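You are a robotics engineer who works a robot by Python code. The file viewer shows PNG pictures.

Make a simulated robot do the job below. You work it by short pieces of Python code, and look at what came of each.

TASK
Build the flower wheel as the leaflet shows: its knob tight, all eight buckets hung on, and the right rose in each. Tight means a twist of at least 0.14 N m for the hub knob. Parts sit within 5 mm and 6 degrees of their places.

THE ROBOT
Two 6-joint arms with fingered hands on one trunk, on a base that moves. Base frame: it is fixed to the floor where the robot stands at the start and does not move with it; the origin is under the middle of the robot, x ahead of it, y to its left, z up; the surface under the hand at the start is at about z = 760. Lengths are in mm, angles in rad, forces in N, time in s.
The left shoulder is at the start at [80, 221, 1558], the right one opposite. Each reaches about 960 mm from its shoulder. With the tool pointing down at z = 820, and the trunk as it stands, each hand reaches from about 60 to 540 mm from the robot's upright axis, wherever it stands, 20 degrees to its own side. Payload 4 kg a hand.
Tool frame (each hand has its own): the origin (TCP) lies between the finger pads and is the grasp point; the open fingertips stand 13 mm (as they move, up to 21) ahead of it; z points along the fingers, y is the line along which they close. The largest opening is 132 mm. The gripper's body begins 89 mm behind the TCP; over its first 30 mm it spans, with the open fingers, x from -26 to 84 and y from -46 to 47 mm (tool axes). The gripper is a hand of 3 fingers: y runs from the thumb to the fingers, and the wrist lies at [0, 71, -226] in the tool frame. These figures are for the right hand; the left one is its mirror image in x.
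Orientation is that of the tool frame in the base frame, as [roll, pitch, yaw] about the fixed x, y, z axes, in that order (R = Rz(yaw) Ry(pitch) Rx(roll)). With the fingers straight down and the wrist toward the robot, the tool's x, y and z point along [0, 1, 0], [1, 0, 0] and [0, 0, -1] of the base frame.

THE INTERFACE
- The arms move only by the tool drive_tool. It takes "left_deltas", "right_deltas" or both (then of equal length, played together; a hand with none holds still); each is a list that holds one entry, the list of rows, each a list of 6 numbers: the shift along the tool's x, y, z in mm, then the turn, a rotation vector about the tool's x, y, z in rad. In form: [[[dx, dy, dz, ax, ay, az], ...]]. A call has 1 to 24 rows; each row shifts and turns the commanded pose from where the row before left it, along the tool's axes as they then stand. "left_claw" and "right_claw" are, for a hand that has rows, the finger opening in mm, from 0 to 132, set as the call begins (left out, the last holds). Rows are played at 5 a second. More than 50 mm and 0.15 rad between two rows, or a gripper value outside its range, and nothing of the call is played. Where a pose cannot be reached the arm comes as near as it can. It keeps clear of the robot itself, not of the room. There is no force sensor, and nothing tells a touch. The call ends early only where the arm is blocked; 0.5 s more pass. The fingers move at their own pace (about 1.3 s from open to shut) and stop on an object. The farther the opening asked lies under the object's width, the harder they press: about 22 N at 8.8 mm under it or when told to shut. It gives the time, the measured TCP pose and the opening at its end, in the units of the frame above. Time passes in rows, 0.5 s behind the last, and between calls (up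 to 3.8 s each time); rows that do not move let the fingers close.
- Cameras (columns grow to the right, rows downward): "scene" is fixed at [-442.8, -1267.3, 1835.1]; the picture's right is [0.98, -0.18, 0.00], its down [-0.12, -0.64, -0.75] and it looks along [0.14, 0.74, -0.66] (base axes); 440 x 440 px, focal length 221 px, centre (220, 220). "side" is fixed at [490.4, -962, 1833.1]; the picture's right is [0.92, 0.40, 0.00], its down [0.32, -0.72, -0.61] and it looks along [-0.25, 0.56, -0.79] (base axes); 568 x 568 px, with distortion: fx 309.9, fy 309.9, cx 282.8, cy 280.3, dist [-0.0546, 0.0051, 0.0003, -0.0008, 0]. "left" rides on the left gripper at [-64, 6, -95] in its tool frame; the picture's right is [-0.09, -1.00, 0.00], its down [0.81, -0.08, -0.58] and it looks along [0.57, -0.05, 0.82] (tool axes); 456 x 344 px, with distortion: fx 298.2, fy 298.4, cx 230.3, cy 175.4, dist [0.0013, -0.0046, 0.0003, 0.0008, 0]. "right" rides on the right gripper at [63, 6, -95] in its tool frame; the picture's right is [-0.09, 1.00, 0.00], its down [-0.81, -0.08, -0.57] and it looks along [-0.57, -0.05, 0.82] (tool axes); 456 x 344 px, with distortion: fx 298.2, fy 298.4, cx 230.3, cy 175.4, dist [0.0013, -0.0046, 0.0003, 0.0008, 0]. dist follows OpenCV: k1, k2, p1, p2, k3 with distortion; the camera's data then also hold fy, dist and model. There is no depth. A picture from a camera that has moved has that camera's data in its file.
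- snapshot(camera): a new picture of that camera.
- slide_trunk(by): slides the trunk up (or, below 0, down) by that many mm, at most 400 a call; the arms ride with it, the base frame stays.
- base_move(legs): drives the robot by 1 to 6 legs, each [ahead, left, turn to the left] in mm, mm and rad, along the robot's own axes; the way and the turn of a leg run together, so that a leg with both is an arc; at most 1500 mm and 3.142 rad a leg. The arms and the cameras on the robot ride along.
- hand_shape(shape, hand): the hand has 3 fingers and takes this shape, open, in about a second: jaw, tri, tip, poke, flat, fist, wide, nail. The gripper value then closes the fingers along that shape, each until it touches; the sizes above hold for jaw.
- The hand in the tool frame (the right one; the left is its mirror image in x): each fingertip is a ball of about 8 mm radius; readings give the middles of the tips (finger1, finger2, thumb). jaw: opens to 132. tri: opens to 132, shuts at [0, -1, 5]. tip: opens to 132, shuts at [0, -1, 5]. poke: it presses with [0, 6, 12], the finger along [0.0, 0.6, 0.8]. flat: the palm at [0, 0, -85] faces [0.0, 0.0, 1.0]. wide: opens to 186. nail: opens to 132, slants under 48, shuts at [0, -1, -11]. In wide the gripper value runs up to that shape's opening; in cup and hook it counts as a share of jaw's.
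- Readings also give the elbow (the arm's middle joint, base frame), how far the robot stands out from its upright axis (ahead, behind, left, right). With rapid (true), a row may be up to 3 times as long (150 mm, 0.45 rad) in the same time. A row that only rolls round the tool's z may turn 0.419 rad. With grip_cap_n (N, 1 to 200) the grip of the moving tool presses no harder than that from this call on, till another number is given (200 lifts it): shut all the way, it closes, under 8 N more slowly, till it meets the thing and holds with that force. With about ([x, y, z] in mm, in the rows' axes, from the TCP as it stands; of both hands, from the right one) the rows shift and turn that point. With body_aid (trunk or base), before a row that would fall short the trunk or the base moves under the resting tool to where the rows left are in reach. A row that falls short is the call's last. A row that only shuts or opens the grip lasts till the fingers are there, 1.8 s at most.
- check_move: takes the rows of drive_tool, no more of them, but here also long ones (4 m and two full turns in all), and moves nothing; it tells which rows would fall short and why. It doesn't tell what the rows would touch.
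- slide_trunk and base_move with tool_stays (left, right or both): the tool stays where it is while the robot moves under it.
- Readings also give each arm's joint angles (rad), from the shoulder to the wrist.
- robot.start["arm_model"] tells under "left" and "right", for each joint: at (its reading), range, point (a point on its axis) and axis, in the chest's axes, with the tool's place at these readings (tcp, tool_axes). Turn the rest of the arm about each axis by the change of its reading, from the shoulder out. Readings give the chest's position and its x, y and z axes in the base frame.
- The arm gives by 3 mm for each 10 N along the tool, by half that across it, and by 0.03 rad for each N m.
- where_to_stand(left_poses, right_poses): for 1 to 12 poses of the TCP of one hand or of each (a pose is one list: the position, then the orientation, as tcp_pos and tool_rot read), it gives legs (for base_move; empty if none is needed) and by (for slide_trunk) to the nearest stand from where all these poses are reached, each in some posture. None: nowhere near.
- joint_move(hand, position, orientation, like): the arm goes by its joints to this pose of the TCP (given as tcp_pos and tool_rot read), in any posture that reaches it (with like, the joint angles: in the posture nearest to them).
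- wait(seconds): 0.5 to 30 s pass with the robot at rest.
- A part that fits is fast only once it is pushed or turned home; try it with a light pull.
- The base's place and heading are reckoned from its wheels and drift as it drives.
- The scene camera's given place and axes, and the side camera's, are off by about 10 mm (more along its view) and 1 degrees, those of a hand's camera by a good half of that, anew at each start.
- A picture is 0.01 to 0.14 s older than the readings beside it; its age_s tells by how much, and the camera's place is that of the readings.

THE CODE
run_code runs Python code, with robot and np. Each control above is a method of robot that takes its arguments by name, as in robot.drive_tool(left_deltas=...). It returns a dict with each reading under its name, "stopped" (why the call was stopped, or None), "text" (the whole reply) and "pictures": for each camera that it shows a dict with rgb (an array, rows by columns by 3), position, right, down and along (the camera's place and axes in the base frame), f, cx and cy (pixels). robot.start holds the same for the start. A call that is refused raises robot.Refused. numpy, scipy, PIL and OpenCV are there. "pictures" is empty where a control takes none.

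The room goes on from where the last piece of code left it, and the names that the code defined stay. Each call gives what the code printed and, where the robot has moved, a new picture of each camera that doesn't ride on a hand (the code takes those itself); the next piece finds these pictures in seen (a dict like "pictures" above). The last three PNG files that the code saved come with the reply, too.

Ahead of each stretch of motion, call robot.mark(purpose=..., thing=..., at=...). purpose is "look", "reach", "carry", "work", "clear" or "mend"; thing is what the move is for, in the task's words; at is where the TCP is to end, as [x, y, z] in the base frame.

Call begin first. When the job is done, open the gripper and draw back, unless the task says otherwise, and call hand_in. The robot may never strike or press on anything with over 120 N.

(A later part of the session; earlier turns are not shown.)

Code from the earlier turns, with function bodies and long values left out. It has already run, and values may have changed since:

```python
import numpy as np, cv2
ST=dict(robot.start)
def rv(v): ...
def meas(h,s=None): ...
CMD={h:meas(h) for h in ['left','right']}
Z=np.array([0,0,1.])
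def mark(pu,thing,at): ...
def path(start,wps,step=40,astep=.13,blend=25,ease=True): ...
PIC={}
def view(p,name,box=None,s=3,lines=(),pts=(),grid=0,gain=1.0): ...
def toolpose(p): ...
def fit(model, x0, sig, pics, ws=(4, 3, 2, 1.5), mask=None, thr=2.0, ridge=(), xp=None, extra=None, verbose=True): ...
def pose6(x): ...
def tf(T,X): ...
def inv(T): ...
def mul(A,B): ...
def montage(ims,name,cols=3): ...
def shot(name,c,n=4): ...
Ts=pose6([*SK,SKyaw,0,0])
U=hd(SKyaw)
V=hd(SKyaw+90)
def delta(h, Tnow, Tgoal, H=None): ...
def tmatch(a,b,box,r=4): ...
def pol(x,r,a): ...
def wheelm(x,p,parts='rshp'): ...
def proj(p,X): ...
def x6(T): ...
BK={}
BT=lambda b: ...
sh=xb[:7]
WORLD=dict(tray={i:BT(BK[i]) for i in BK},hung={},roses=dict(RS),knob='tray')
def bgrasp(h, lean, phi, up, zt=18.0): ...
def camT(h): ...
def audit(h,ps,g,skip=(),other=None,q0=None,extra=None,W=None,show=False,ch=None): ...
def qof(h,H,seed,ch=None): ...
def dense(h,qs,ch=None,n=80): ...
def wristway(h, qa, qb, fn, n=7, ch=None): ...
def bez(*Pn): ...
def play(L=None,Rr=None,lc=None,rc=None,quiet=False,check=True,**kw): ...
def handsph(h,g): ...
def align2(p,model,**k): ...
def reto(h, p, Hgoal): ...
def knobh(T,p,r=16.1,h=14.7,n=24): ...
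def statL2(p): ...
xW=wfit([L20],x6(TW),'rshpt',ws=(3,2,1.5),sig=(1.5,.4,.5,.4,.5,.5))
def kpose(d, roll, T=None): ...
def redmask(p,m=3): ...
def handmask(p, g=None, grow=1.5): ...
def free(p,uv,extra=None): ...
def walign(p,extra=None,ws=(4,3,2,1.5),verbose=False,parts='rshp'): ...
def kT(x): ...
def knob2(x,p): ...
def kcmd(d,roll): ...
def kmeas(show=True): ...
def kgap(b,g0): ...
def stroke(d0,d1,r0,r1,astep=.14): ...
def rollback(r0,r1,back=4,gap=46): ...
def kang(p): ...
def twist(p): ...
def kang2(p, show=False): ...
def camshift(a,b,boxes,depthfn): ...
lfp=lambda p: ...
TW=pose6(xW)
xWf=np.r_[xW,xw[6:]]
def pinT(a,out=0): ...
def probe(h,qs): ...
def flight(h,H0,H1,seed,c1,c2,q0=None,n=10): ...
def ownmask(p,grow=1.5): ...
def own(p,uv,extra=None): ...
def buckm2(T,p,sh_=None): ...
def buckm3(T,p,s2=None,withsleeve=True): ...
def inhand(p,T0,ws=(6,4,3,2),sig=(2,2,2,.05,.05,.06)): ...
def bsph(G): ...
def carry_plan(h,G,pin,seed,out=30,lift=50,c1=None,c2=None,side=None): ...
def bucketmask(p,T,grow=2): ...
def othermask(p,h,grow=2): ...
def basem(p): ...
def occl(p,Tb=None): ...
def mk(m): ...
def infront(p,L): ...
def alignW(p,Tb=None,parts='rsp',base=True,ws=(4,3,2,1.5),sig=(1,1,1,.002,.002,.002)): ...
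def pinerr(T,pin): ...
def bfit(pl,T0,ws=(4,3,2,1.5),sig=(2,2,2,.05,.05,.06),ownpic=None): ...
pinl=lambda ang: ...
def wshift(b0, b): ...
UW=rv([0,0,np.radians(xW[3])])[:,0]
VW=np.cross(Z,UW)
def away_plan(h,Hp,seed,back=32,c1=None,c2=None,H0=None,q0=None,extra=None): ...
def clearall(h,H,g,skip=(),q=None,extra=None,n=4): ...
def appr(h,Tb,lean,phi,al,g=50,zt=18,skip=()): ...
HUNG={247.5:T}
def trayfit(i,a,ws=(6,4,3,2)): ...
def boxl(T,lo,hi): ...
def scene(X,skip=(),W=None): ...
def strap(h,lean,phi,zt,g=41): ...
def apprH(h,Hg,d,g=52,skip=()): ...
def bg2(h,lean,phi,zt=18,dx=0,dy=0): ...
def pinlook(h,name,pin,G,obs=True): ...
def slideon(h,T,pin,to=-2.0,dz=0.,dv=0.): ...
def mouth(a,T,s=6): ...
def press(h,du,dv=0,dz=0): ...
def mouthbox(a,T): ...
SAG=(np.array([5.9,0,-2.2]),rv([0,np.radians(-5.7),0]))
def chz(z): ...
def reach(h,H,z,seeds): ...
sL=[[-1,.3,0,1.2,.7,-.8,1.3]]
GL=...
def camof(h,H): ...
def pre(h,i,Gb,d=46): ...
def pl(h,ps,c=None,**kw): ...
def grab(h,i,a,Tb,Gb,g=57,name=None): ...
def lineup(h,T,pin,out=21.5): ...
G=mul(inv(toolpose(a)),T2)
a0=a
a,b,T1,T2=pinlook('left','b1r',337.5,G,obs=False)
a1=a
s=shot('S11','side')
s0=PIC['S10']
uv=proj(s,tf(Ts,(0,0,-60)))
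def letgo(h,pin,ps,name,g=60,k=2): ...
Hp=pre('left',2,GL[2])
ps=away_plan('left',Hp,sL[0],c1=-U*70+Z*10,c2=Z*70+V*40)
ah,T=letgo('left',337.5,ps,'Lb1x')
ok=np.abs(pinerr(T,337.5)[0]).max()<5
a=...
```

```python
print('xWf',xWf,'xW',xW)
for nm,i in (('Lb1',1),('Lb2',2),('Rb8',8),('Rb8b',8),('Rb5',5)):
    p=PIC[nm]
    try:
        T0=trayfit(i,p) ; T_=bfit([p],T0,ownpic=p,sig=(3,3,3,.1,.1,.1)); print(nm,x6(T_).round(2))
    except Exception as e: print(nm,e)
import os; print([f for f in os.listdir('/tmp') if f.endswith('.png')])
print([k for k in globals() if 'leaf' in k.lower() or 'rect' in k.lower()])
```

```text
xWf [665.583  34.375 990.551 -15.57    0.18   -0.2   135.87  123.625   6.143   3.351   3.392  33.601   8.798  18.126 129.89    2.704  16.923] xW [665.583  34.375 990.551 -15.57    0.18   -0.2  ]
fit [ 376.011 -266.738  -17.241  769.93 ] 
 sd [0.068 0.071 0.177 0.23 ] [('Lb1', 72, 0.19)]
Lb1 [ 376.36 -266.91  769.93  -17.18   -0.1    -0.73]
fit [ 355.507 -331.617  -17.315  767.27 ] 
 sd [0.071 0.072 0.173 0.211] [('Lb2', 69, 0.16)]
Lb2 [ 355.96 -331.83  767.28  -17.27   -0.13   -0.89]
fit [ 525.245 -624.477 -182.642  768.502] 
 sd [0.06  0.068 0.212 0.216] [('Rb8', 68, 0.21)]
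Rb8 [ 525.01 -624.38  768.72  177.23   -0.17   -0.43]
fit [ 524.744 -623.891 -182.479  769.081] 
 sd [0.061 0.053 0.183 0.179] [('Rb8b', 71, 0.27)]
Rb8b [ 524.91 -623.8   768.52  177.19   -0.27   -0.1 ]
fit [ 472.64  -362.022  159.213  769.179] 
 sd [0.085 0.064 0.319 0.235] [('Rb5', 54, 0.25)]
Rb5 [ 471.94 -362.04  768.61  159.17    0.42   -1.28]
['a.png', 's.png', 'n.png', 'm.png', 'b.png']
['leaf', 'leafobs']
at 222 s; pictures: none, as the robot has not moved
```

```python
a=PIC['Lb2']; Tb=trayfit(2,a); GL[2]=bgrasp('left',38,-23,1,18.4)
a,T,G=grab('left',2,a,Tb,GL[2],g=56)
ps,Hs=carry_plan('left',G,202.5,[0.15,0.4,0,1.36,0.91,-1.87,0.74],out=23,lift=50,c1=Z*50+V*40,c2=-U*90-V*50)
Q=audit('left',ps,41,extra=bsph(G),show=True)
```

```text
fit [ 355.507 -331.617  -17.315  767.27 ] 
 sd [0.071 0.072 0.173 0.211] [('Lb2', 69, 0.16)]
left t 225.2 pos [ 352.7 -328.   788.9] err [ 1.173  0.314 -0.364] rot err [-0.005 -0.004  0.003] gap 40.8 q [-1.087  0.218  0.     1.25   0.674 -0.742  1.368]
Lb2g cam-tool minus cmd [ 0.7 -1.1  0. ] [-4.5 -6.   0.5]
fit [ 0.538  1.585  0.749  0.01  -0.015 -0.002] 
 sd [0.049 0.069 0.126 0.004 0.003 0.006] [('Lb2g', 109, 0.23)]
[ 356.398 -329.935  769.522  -17.452    0.568   -0.879] [ 355.507 -331.617  767.27   -17.315    0.       0.   ]
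[   9.459    2.25    17.693  151.888 -156.041   -7.304] [  11.328    1.4     18.999  151.69  -156.264   -7.246]
0 [ 352. -328.  810.] [-1.08  0.22  1.31  0.64 -0.8   1.42] 13 b3 433 61
1 [ 353. -323.  842.] [-1.07  0.2   1.43  0.6  -0.9   1.47] 40 b3 430 62
2 [ 362. -294.  857.] [-1.01  0.14  1.55  0.64 -1.01  1.39] 69 b3 455 68
3 [ 373. -262.  866.] [-0.95  0.09  1.64  0.67 -1.08  1.34] 78 table 485 74
4 [ 384. -230.  872.] [-0.88  0.03  1.72  0.69 -1.14  1.3 ] 85 table 516 78
5 [ 395. -198.  878.] [-0.81 -0.01  1.79  0.71 -1.2   1.26] 90 table 548 81
6 [ 407. -166.  882.] [-0.73 -0.05  1.84  0.73 -1.25  1.22] 95 table 580 83
7 [ 419. -133.  886.] [-0.65 -0.08  1.89  0.75 -1.3   1.18] 99 table 611 84
8 [ 431. -101.  890.] [-0.57 -0.11  1.93  0.76 -1.35  1.15] 101 h337.5 640 83
9 [445. -69. 893.] [-0.48 -0.12  1.95  0.78 -1.4   1.12] 82 h337.5 670 82
10 [460. -38. 897.] [-0.39 -0.13  1.97  0.8  -1.44  1.08] 70 h337.5 699 80
11 [473.  -6. 899.] [-0.3  -0.13  1.98  0.81 -1.49  1.05] 70 h337.5 729 79
12 [487.  25. 900.] [-0.2  -0.12  1.97  0.83 -1.54  1.01] 80 h337.5 760 79
13 [503.  56. 903.] [-0.11 -0.1   1.96  0.85 -1.59  0.98] 93 h292.5 791 83
14 [520.  86. 905.] [-0.03 -0.07  1.93  0.87 -1.64  0.94] 90 knob 821 91
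15 [539. 115. 907.] [ 0.05 -0.02  1.88  0.89 -1.7   0.9 ] 79 h247.5 853 106
16 [559. 143. 908.] [ 0.13  0.06  1.8   0.92 -1.77  0.85] 73 h247.5 884 128
17 [585. 166. 909.] [ 0.19  0.16  1.67  0.95 -1.85  0.79] 48 wheel 914 164
18 [616. 172. 907.] [ 0.2   0.29  1.5   0.96 -1.9   0.73] 17 wheel 930 204
19 [629. 169. 905.] [ 0.19  0.32  1.44  0.96 -1.88  0.72] 4 wheel 930 213
left n 20 ikerr 0.000 margin 0.11 step 0.18 clear 4 wheel @19 hands 430 elbow 61 q [ 0.19  0.32  1.44  0.96 -1.88  0.72]
at 225 s; pictures: scene, side, a.png
```

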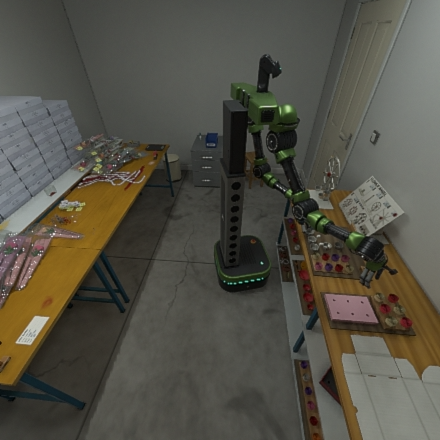

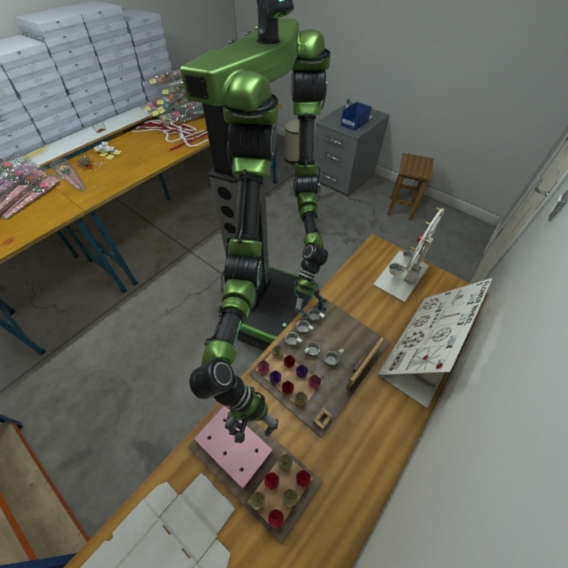

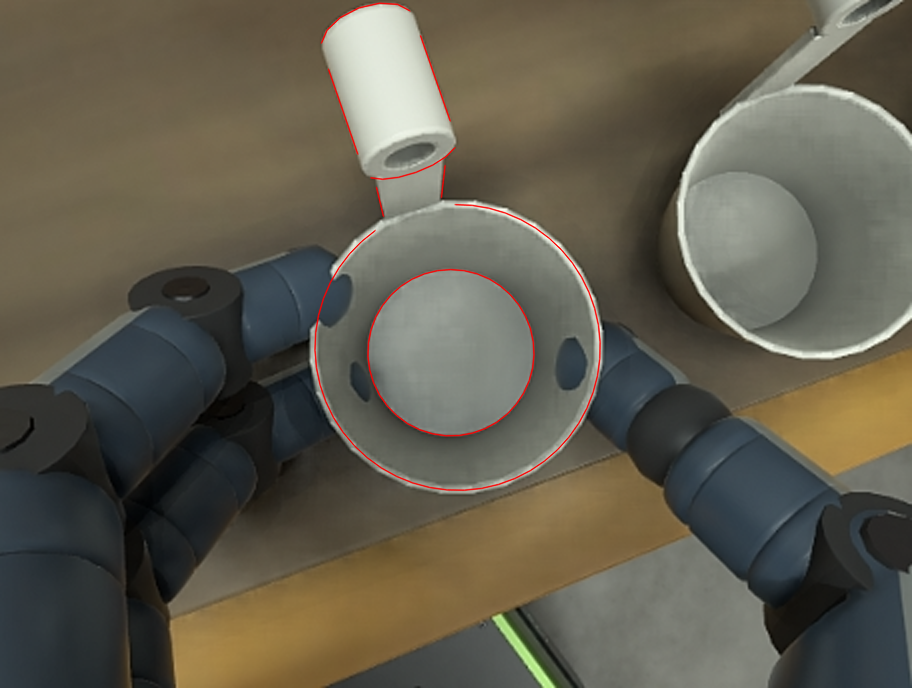

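```python
def carry2(h,G,pin,seed,out=26,lift=50,c1=None,c2=None):
    p0,R0=CMD[h]; Hs=mul(pinT(pin,out),inv(G)); H1=(Hs[0]-UW*11,Hs[1]); H2=(Hs[0]-UW*32+Z*1,Hs[1]); H0=(p0+Z*lift,R0)
    wps=[(p0+Z*lift*.4,R0),H0]+flight(h,H0,H2,seed,c1,c2)+[H1]
    ps=path(CMD[h],wps,step=36,astep=.142,blend=14)+[(Hs[0]-UW*d,Hs[1]) for d in (7,4,1.7,0)]
    return ps,Hs
def alignB(p,Tb=None): alignW(p,Tb,parts='',base=True)
def pinlook2(h,name,pin,G,al=True):
    a=shot(h[0].upper()+name,h)
    T0=inhand(a,mul(toolpose(a),G)); Gn=mul(inv(toolpose(a)),T0); print('raw',pinerr(T0,pin))
    Tm=mul(meas(h),Gn); print('by readings',pinerr(Tm,pin))
    if al:
        try: alignB(a,T0)
        except Exception as e: print('no align',e)
    T=mul(toolpose(a),Gn); print('aligned',pinerr(T,pin))
    view(a,'/tmp/m.png',s=2.5,lines=buckm3(T,a)+[(l,(0,255,0)) for l in pinl(pin)+infront(a,wheelm(xWf,a,'rsp')+basem(a))])
    return a,T,Gn
ps,Hs=carry2('left',G,202.5,[0.15,0.4,0,1.36,0.91,-1.87,0.74],out=27,c1=Z*50+V*40,c2=-U*90-V*50)
Q=audit('left',ps,41,extra=bsph(G))
mark('carry','bucket',Hs[0]); pl('left',ps)
a,T,G=pinlook2('left','b2p',202.5,G)
```

```text
left n 24 ikerr 0.000 margin 0.10 step 0.17 clear 8 wheel @23 hands 430 elbow 61 q [ 0.19  0.31  1.46  0.96 -1.88  0.72]
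left t 230.3 pos [624.7 171.3 904.7] err [-0.369  1.412 -0.628] rot err [ 0.001 -0.005 -0.001] gap 40.3 q [ 0.195  0.298  0.     1.477  0.96  -1.885  0.721]
Lb2p cam-tool minus cmd [-1.4 -0.2 -0.1] [-0.3 -4.5 -0.1]
fit [ 0.198 -0.296  0.127 -0.025 -0.027 -0.011] 
 sd [0.052 0.063 0.129 0.004 0.003 0.006] [('Lb2p', 113, 0.22)]
raw (array([-29.13,  -0.4 ,   1.23]), array([-1.4, -1.8, -0.6]))
by readings (array([-28.59,   1.33,   0.71]), array([-1.3, -1.8, -0.7]))
 align Lb2p [0.23 0.17 0.25] [ 0.1 -0.5  0.7] sd [0.47 0.49 0.78] n 39
aligned (array([-28.91,  -0.12,   1.5 ]), array([-1.4, -1.8, -0.6]))
at 230 s; pictures: scene, side, m.png
```

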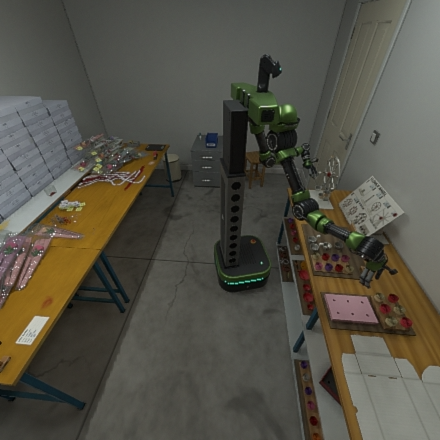

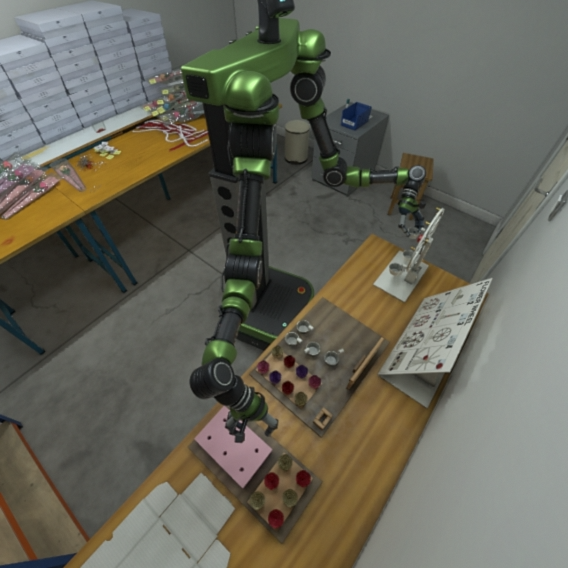

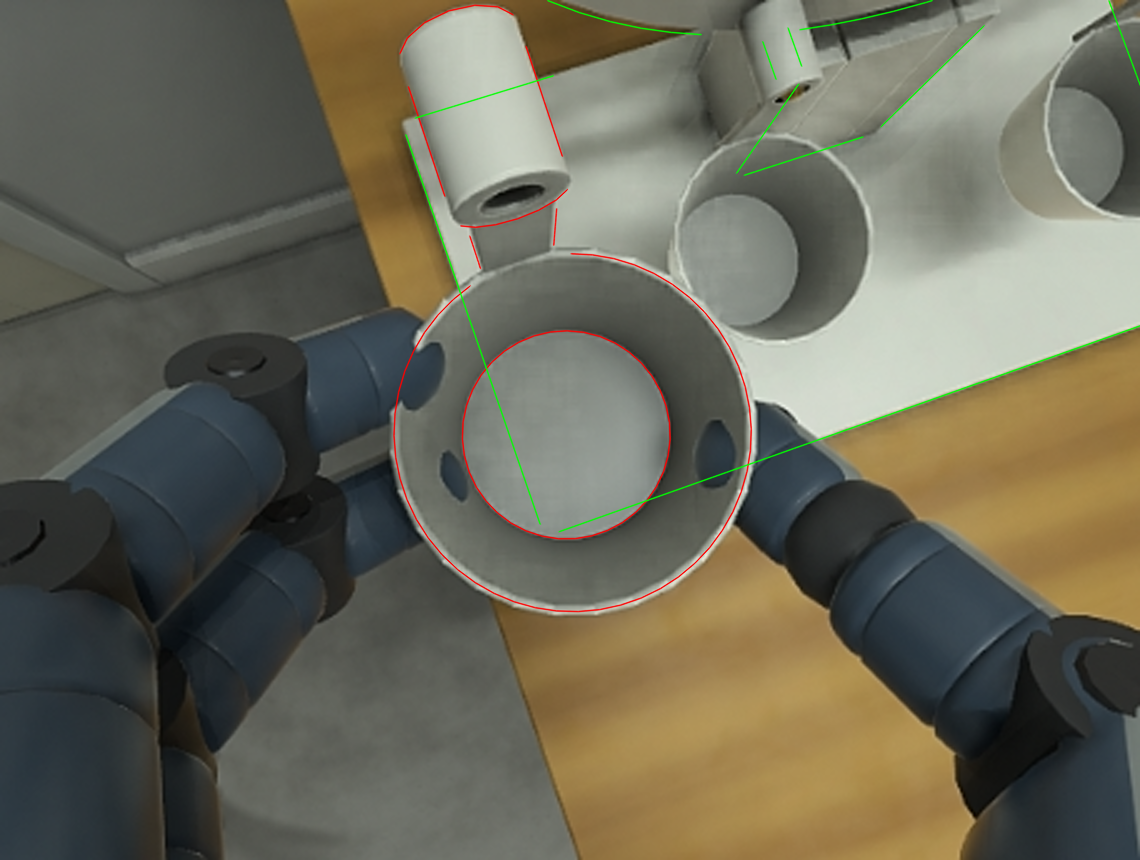

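```python
def unbias(T,pitch=-.8,dz=.5):
    tip=tf(T,(sh[5],0,sh[3])); R=T[1]@rv([0,np.radians(-pitch),0]); return tip-Z*dz-R@np.array([sh[5],0,sh[3]]),R
def slideon(h,T,pin,to=-2.0,dz=0.,dv=0.,start=21.):
    off=Z*dz+VW*dv
    H1=delta(h,T,pinT(pin,start)); H1=(H1[0]+off,H1[1]); H2=(H1[0]+UW*(start-to),H1[1])
    mark('work','bucket',H2[0])
    return pl(h,path(CMD[h],[H1],step=4,ease=False)+path(H1,[H2],step=3.2,ease=False)+[H2])
a0=a
slideon('left',unbias(T),202.5,-1.0,start=23)
a,T,G=pinlook2('left','b2q',202.5,G)
montage([view(a,None,(130,0,290,130),s=5),view(a,None,s=1.9,lines=[(l,(0,255,0)) for l in infront(a,wheelm(xWf,a,'rsp')+basem(a))])],'/tmp/m.png',2)
```

```text
left t 232.7 pos [651.8 163.7 906.4] err [-1.587  1.168  1.356] rot err [-0.006 -0.008 -0.   ] gap 38.8 q [ 0.164  0.368  0.     1.388  0.932 -1.847  0.731]
Lb2q cam-tool minus cmd [-2.1  0.5  0.6] [-4.9 -8.2  0.2]
fit [-0.405 -0.937 -0.436  0.015 -0.029  0.02 ] 
 sd [0.047 0.061 0.122 0.003 0.003 0.005] [('Lb2q', 113, 0.19)]
raw (array([-1.54, -0.36,  1.89]), array([ 0.6, -2.7,  1.2]))
by readings (array([-1.21,  0.44,  2.6 ]), array([ 0.6, -2.7,  1.1]))
 align Lb2q [0.24 0.22 0.33] [ 0.2 -0.   0.8] sd [0.46 0.68 0.79] n 35
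aligned (array([-1.37, -0.04,  2.22]), array([ 0.6, -2.7,  1.2]))
at 233 s; pictures: scene, side, m.png
```

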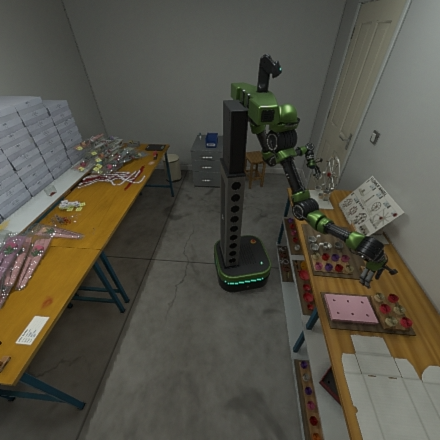

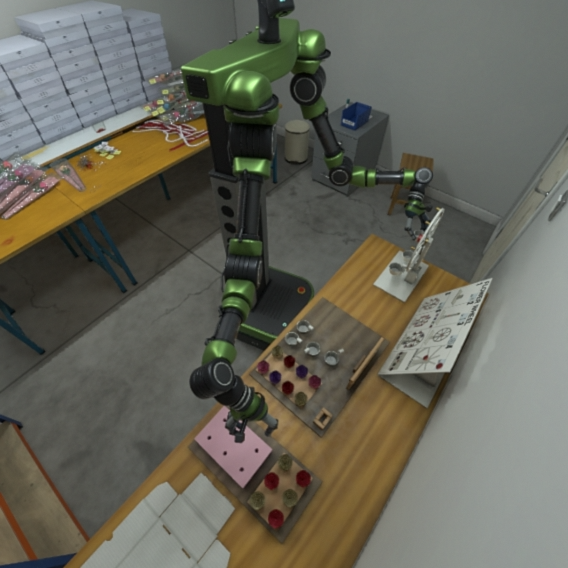

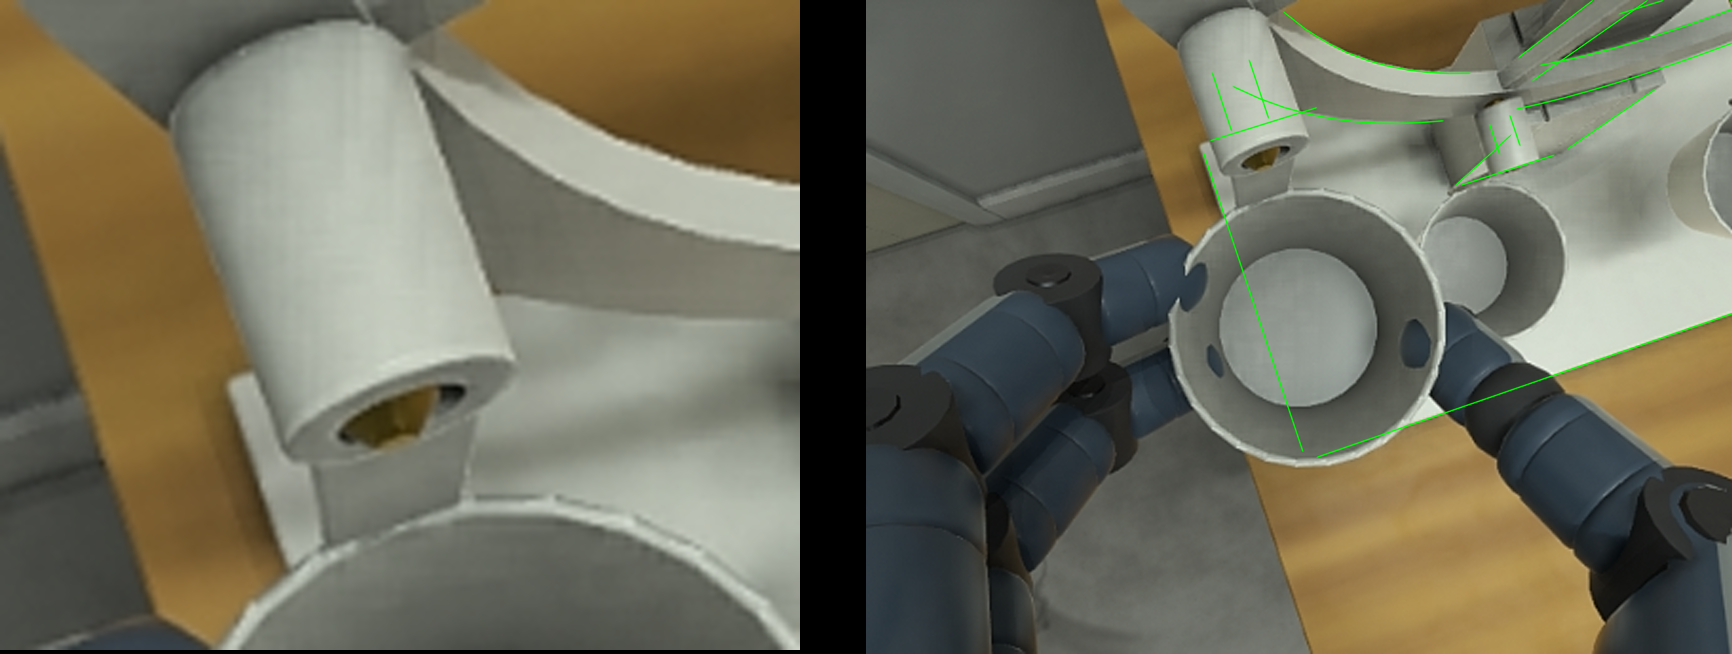

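```python
ims=[]
for p in (PIC['Lb2p'],a):
    c=proj(p,tf(pinT(247.5),(33,0,55.5))); ims.append(view(p,None,(c[0]-35,c[1]-35,c[0]+35,c[1]+35),9))
    T5=bfit([p],HUNG[247.5],ownpic=p,sig=(3,3,3,.05,.05,.05)); print(pinerr(T5,247.5))
montage(ims,'/tmp/m.png',2)
```

```text
(array([-0.9 ,  0.62,  2.06]), array([ 2.1, -6.6, -0.6]))
(array([-0.9 , -0.75, -0.15]), array([ 2.7, -6. , -0.3]))
at 233 s; pictures: m.png
```

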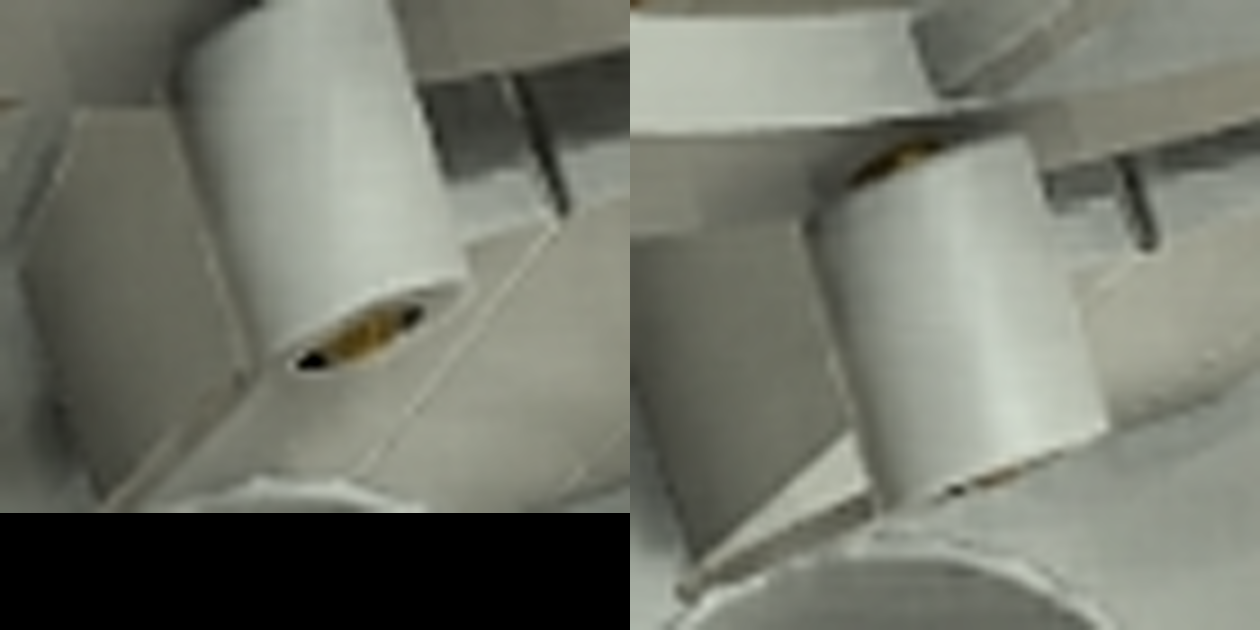

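```python
WORLD['hung'][202.5]=mul(pinT(202.5),SAG)
GL[3]=bgrasp('left',34,-25,1,18.0)
Hp=pre('left',3,GL[3])
ps=away_plan('left',Hp,sL[0],c1=-U*110-V*40,c2=Z*70+V*60)
Q=audit('left',ps,60,show=False)
ah,T=letgo('left',202.5,ps,'Lb2x')
ok=np.abs(pinerr(T,202.5)[0]).max()<5
if ok:
    mark('reach','bucket',Hp[0]); pl('left',ps[2:]+[Hp],56)
    a=shot('Lb3','left'); Tb=trayfit(3,a); print(clearall('left',mul(Tb,GL[3]),57,n=4))
    montage([view(ah,None,s=2,lines=buckm3(T,ah)+[(l,(0,255,0)) for l in infront(ah,basem(ah))]),view(a,None,s=2,lines=buckm2(Tb,a)+buckm2(BT(BK[4]),a))],'/tmp/m.png',2)
else: view(ah,'/tmp/m.png',s=2,lines=buckm3(T,ah))
```

```text
left n 20 ikerr 0.000 margin 0.12 step 0.20 clear 7 h202.5 @0 hands 370 elbow 52 q [-1.17  0.35  1.23  0.57 -0.86  1.56]
left t 235.2 pos [609.2 172.4 933.2] err [-1.411  1.297  2.474] rot err [ 0.002 -0.003 -0.001] gap 59.6 q [ 0.183  0.229  0.     1.667  0.935 -1.883  0.838]
Lb2x cam-tool minus cmd [-1.9  0.9  1.6] [ 2.1 -4.6  0.5]
hung (array([-2.6 ,  1.07,  1.79]), array([ 0.5, -6.2,  3. ]))
left t 239.5 pos [ 322.4 -382.6  834.7] err [ 1.594 -0.432 -0.232] rot err [-0.001 -0.003 -0.   ] gap 55.9 q [-1.173  0.339  0.     1.241  0.564 -0.86   1.564]
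Lb3 cam-tool minus cmd [ 0.6 -1.2 -0.4] [ 0.5 -2.4 -0.2]
fit [ 335.895 -396.597  -17.298  768.374] 
 sd [0.066 0.07  0.172 0.215] [('Lb3', 69, 0.15)]
[('b3', 1.6, [-12.0, 36.0, 4.0]), ('table', 4.7, [12.0, 36.0, 4.0]), ('b4', 5.1, [-0.0, -43.0, -10.0]), ('b6', 63.0, [-12.0, 36.0, 4.0])]
at 239 s; pictures: scene, side, m.png
```

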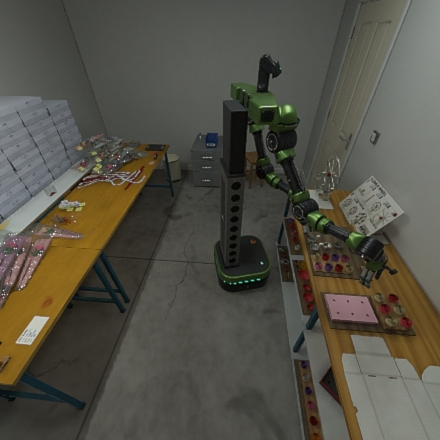

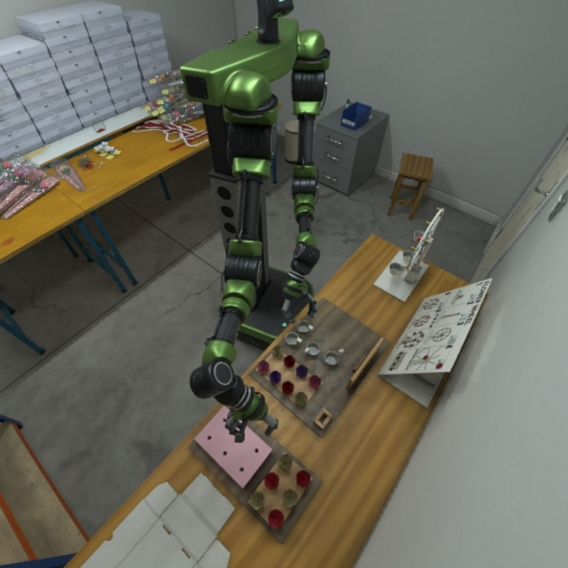

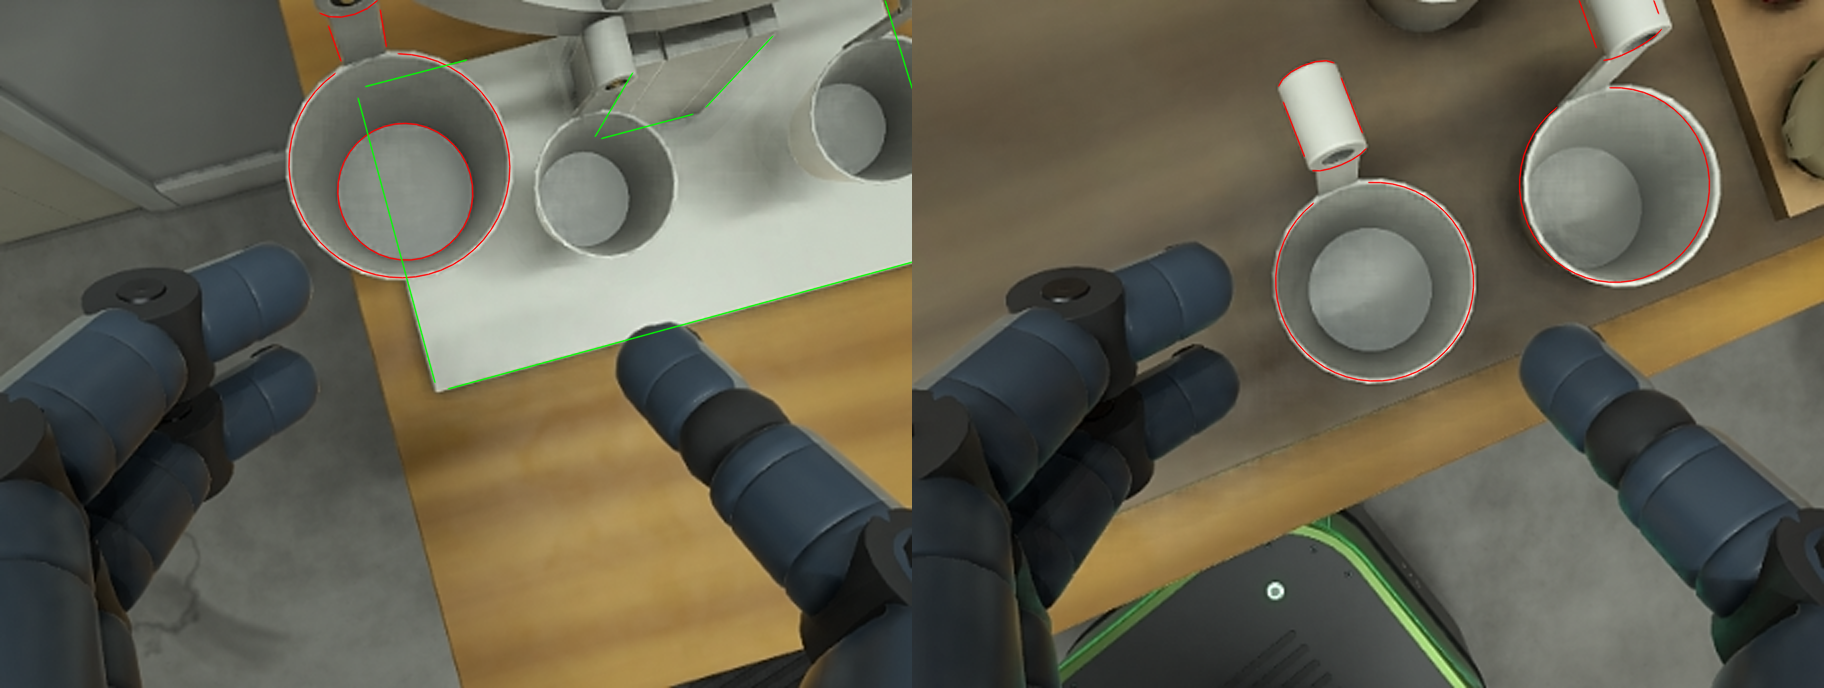

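```python
a,T,G=grab('left',3,a,Tb,GL[3],g=56)
ps,Hs=carry2('left',G,22.5,[-0.33,0.34,0,1.74,0.87,-1.71,1.28],out=25,c1=Z*70+V*20,c2=-U*70-V*30)
Q=audit('left',ps,41,extra=bsph(G))
assert 37<ST['left_finger_gap']<44 and np.abs(x6(T)[4:]).max()<4
mark('carry','bucket',Hs[0]); pl('left',ps)
a,T,G=pinlook2('left','b3p',22.5,G)
```

```text
left t 242.7 pos [ 332.1 -394.   790.4] err [-0.346  0.773 -0.064] rot err [ 0.001 -0.003  0.003] gap 40.3 q [-1.164  0.417  0.     0.993  0.663 -0.721  1.426]
Lb3g cam-tool minus cmd [0.4 0.1 0.9] [ 1.1 -2.8  2.8]
fit [-0.259  0.398  0.776 -0.013 -0.022 -0.006] 
 sd [0.043 0.069 0.131 0.004 0.002 0.006] [('Lb3g', 112, 0.21)]
[ 335.98  -396.587  770.657  -17.641   -0.76    -1.278] [ 335.895 -396.597  768.374  -17.298    0.       0.   ]
[   8.601    0.662   19.197  151.608 -160.349   -5.394] [  10.065    1.4     19.423  150.644 -158.765   -6.039]
left n 20 ikerr 0.000 margin 0.22 step 0.15 clear 6 wheel @19 hands 358 elbow 57 q [-0.33  0.3   1.8   0.87 -1.77  1.32]
left t 247.1 pos [ 561.8  -60.1 1004.5] err [-1.325  1.095 -0.489] rot err [-0.004 -0.001  0.004] gap 40.1 q [-0.326  0.29   0.     1.831  0.869 -1.775  1.332]
Lb3p cam-tool minus cmd [-1.9 -0.8 -0.6] [-3.3 -3.2  4.1]
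fit [ 0.236 -0.142  0.076 -0.016 -0.011 -0.009] 
 sd [0.042 0.058 0.125 0.003 0.002 0.005] [('Lb3p', 113, 0.17)]
raw (array([-26.89,  -0.84,   0.02]), array([-1.1, -0.8, -0.3]))
by readings (array([-26.77,   1.15,   0.05]), array([-1.1, -0.7, -0.3]))
 align Lb3p [-0.19  0.37  0.14] [0.4 0.  0.4] sd [0.71 0.89 0.94] n 9
aligned (array([-27.18,  -0.48,   0.15]), array([-1. , -0.8, -0.2]))
at 247 s; pictures: scene, side, a.png, m.png
```

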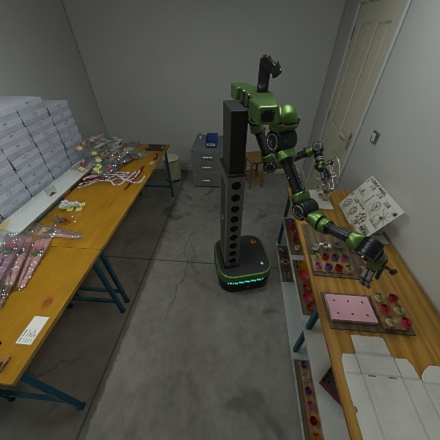

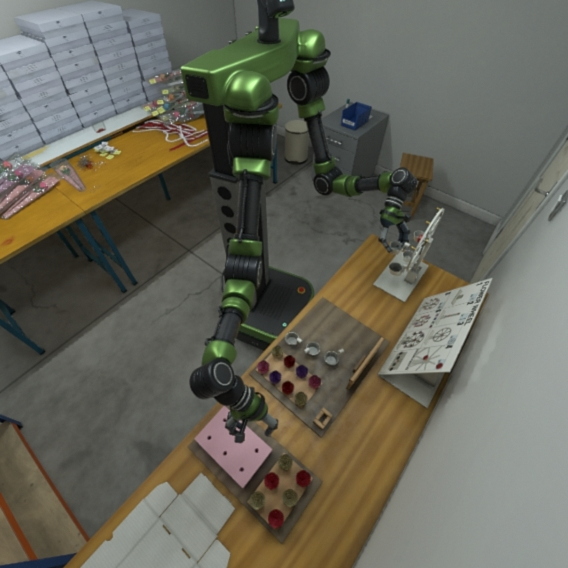

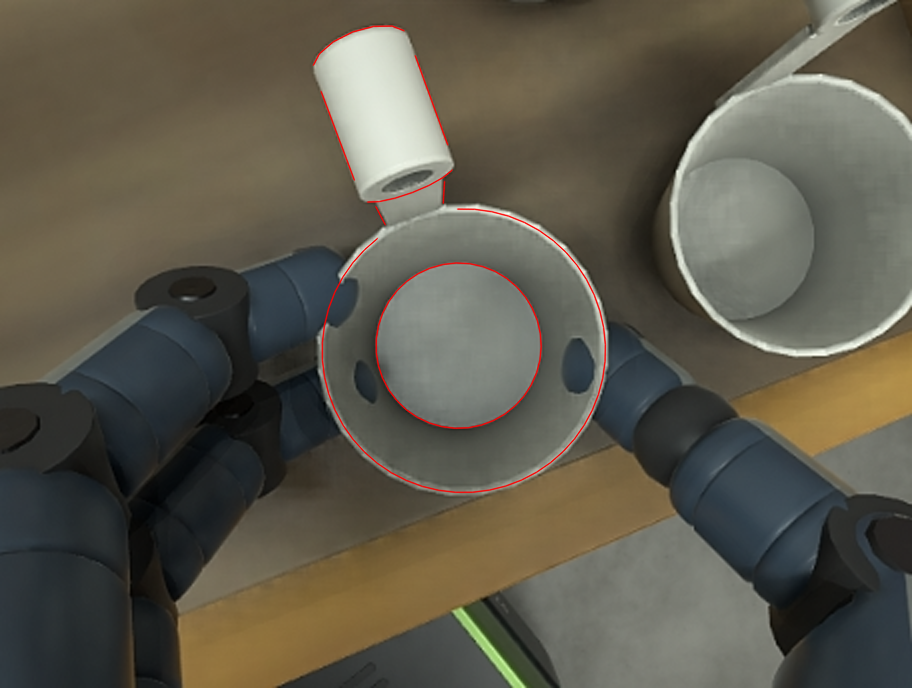

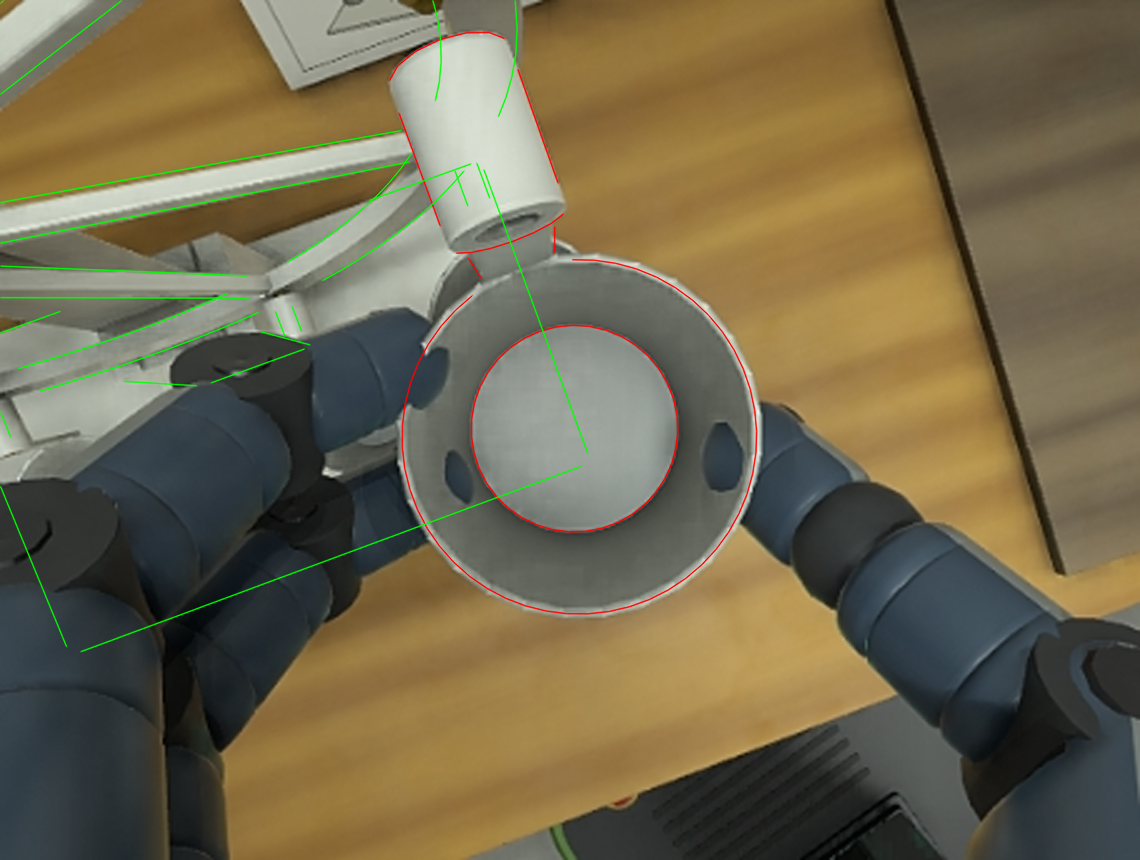

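```python
def tiltW(x):
    # wheel pose with the tower's play: yaw, lean about v, lean about u (deg), pivot low in the socket
    piv=tf(Ts,(0,0,-35)); R=rv(Z*np.radians(x[0])+VW*np.radians(x[1])+UW*np.radians(x[2])); T0=pose6(xWf[:6]); T=(piv+R@(T0[0]-piv),R@T0[1]); return np.r_[x6(T),xWf[6:]]
def wfit(p,Tb,parts='rsp'):
    m=mk(occl(p,Tb)); x=fit(lambda x,p_:[l for l,k in zip(wheelm(tiltW(x),p_,parts),keep) if k],[0,0,0],[1,.5,.5],[p],ws=(5,4,3,2),mask=m) if False else None
    keep=[((l-p['position'])@p['along']).min()>15 for l in wheelm(xWf,p,parts)]
    x=fit(lambda x,p_:[l for l,k in zip(wheelm(tiltW(x),p_,parts),keep) if k],[0,0,0],[1,.5,.5],[p],ws=(5,4,3,2),mask=m)
    return x
x=wfit(a,T); Tw=pose6(tiltW(x)[:6])
for pin in (22.5,): print(pin,(tf(Tw,pol(-3,129.9,pin))-tf(TW,pol(-3,129.9,pin)))@np.c_[UW,VW,Z])
view(a,'/tmp/m.png',(0,0,260,150),s=5,lines=buckm3(T,a)+[(l,(0,255,0)) for l in [np.array([tf(Tw,pol(-3,129.9,22.5)),tf(Tw,pol(-21,129.9,22.5))])]+infront(a,wheelm(tiltW(x),a,'rsp'))])
```

```text
fit [ 0.493 -0.359  0.435] 
 sd [0.146 0.06  0.067] [('Lb3p', 67, 0.5)]
22.5 [-0.46  -1.987 -1.048]
at 247 s; pictures: m.png
```

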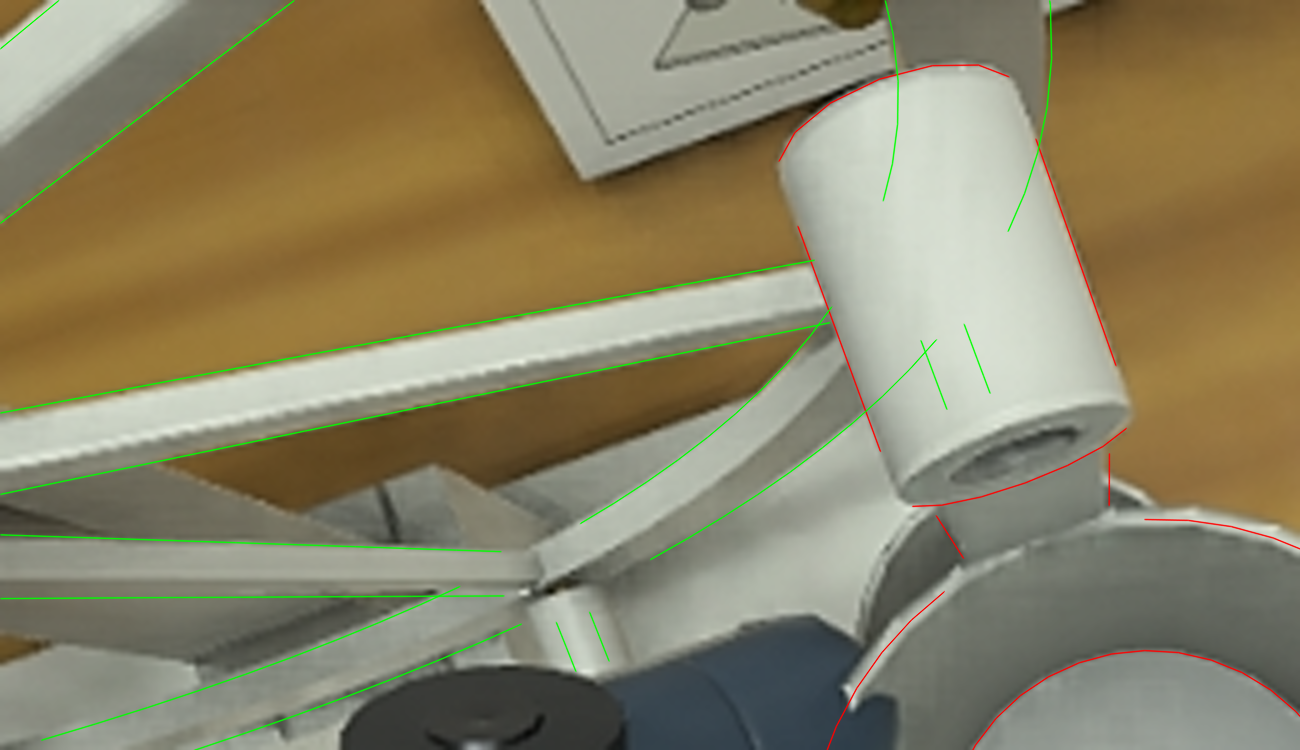

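```python
def wfit6(p,Tb,parts='rs',tips=(),ws=(6,4,3,2),sig=(2.5,1.5,1.0,1.0,.6,.6)):
    m=mk(occl(p,Tb)); keep=[((l-p['position'])@p['along']).min()>25 for l in wheelm(xWf,p,parts)]
    R0=np.c_[UW,VW,Z]
    full=lambda x:np.r_[xWf[:3]+R0@x[:3],xWf[3:6]+x[3:],xWf[6:]]
    ex_=(lambda x:np.concatenate([(proj(p,tf(pose6(full(x)[:6]),pol(-21.2,129.9,pin)))-np.array(uv))/.4 for pin,uv in tips])) if tips else None
    x=fit(lambda x,p_:[l for l,k in zip(wheelm(full(x),p_,parts),keep) if k],np.zeros(6),sig,[p],ws=ws,mask=m,extra=ex_)
    return full(x)
def pinoff(xf,pin): return ((tf(pose6(xf[:6]),pol(-12,129.9,pin))-tf(TW,pol(-12,129.9,pin)))@np.c_[UW,VW,Z]).round(2)
view(a,'/tmp/a.png',(140,0,200,30),s=16,grid=5)
for tips in ((),((22.5,(170.2,3.6)),)):
    xf=wfit6(a,T,tips=tips); print(pinoff(xf,22.5), proj(a,tf(pose6(xf[:6]),pol(-21.2,129.9,22.5))))
Tw=pose6(xf[:6])
view(a,'/tmp/m.png',(0,0,260,190),s=5,lines=buckm3(T,a)+[(l,(0,255,0)) for l in [np.array([tf(Tw,pol(-3,129.9,22.5)),tf(Tw,pol(-21,129.9,22.5))])]+infront(a,wheelm(xf,a,'rsp'))])
```

```text
fit [-1.133 -0.802  0.159 -0.004  0.126 -0.695] 
 sd [0.369 0.243 0.514 0.129 0.266 0.14 ] [('Lb3p', 66, 0.24)]
[-1.74 -0.91 -0.26] [171.422  -0.199]
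fit [-1.648 -0.467  0.685 -0.206 -0.152 -0.993] 
 sd [0.33  0.125 0.384 0.119 0.172 0.115] [('Lb3p', 65, 0.31)]
[-2.94 -0.29  0.78] [170.041   3.144]
at 247 s; pictures: a.png, m.png
```

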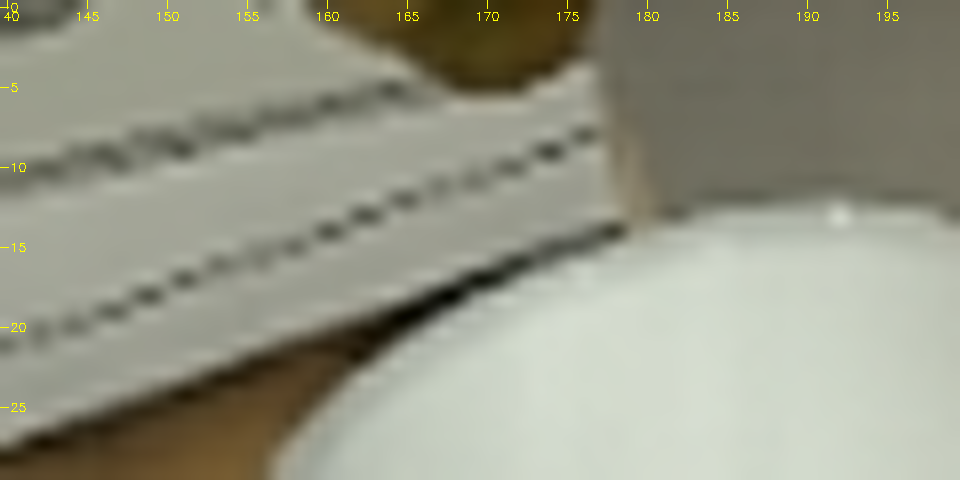

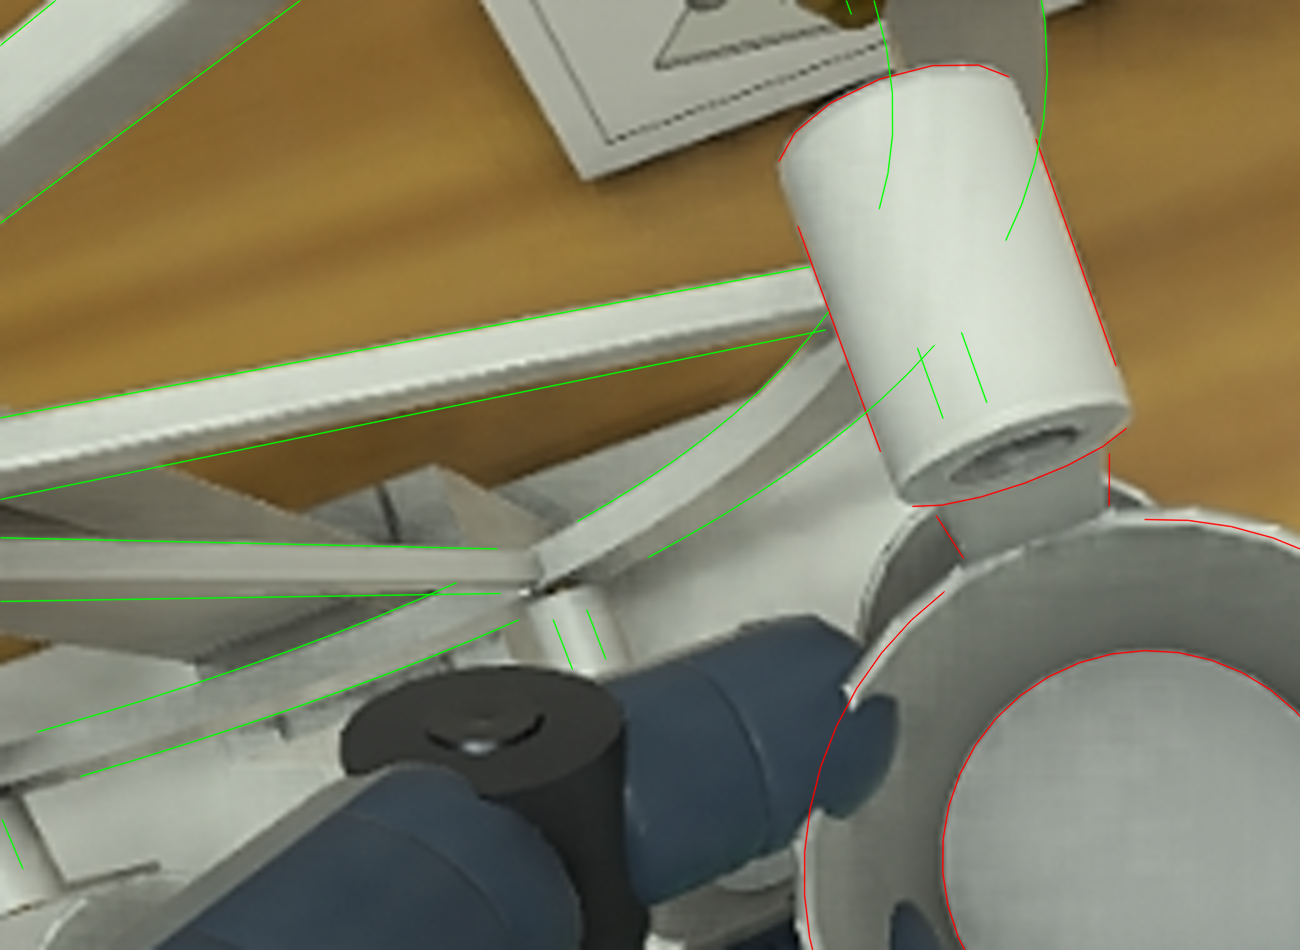

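```python
slideon('left',unbias(T),22.5,-1.2,dv=-.4,dz=0.,start=24)
a,T,G=pinlook2('left','b3q',22.5,G,al=False)
xf=wfit6(a,T); print(pinoff(xf,22.5))
montage([view(a,None,(130,0,290,130),s=5),view(a,None,s=1.9,lines=[(l,(0,255,0)) for l in infront(a,wheelm(xf,a,'rsp')+basem(a))])],'/tmp/m.png',2)
```

```text
left t 249.3 pos [ 589.6  -67.6 1006.9] err [-0.978  0.711  1.599] rot err [-0.002  0.002  0.001] gap 40.1 q [-0.33   0.363  0.     1.731  0.848 -1.766  1.311]
Lb3q cam-tool minus cmd [-2.4 -0.9  1.2] [-2.9  0.8  0.7]
fit [-0.033 -0.061 -0.171  0.002 -0.005  0.008] 
 sd [0.049 0.061 0.145 0.004 0.003 0.006] [('Lb3q', 108, 0.22)]
raw (array([ 0.97, -0.96,  1.9 ]), array([ 0. , -0.8,  0.2]))
by readings (array([2.01, 0.95, 2.25]), array([ 0. , -0.8,  0.2]))
aligned (array([ 0.97, -0.96,  1.9 ]), array([ 0. , -0.8,  0.2]))
fit [-0.146 -1.217 -0.125  0.886  0.057  0.325] 
 sd [0.294 0.133 0.627 0.162 0.208 0.217] [('Lb3q', 45, 0.44)]
[ 2.   -1.44 -0.18]
at 249 s; pictures: scene, side, m.png
```

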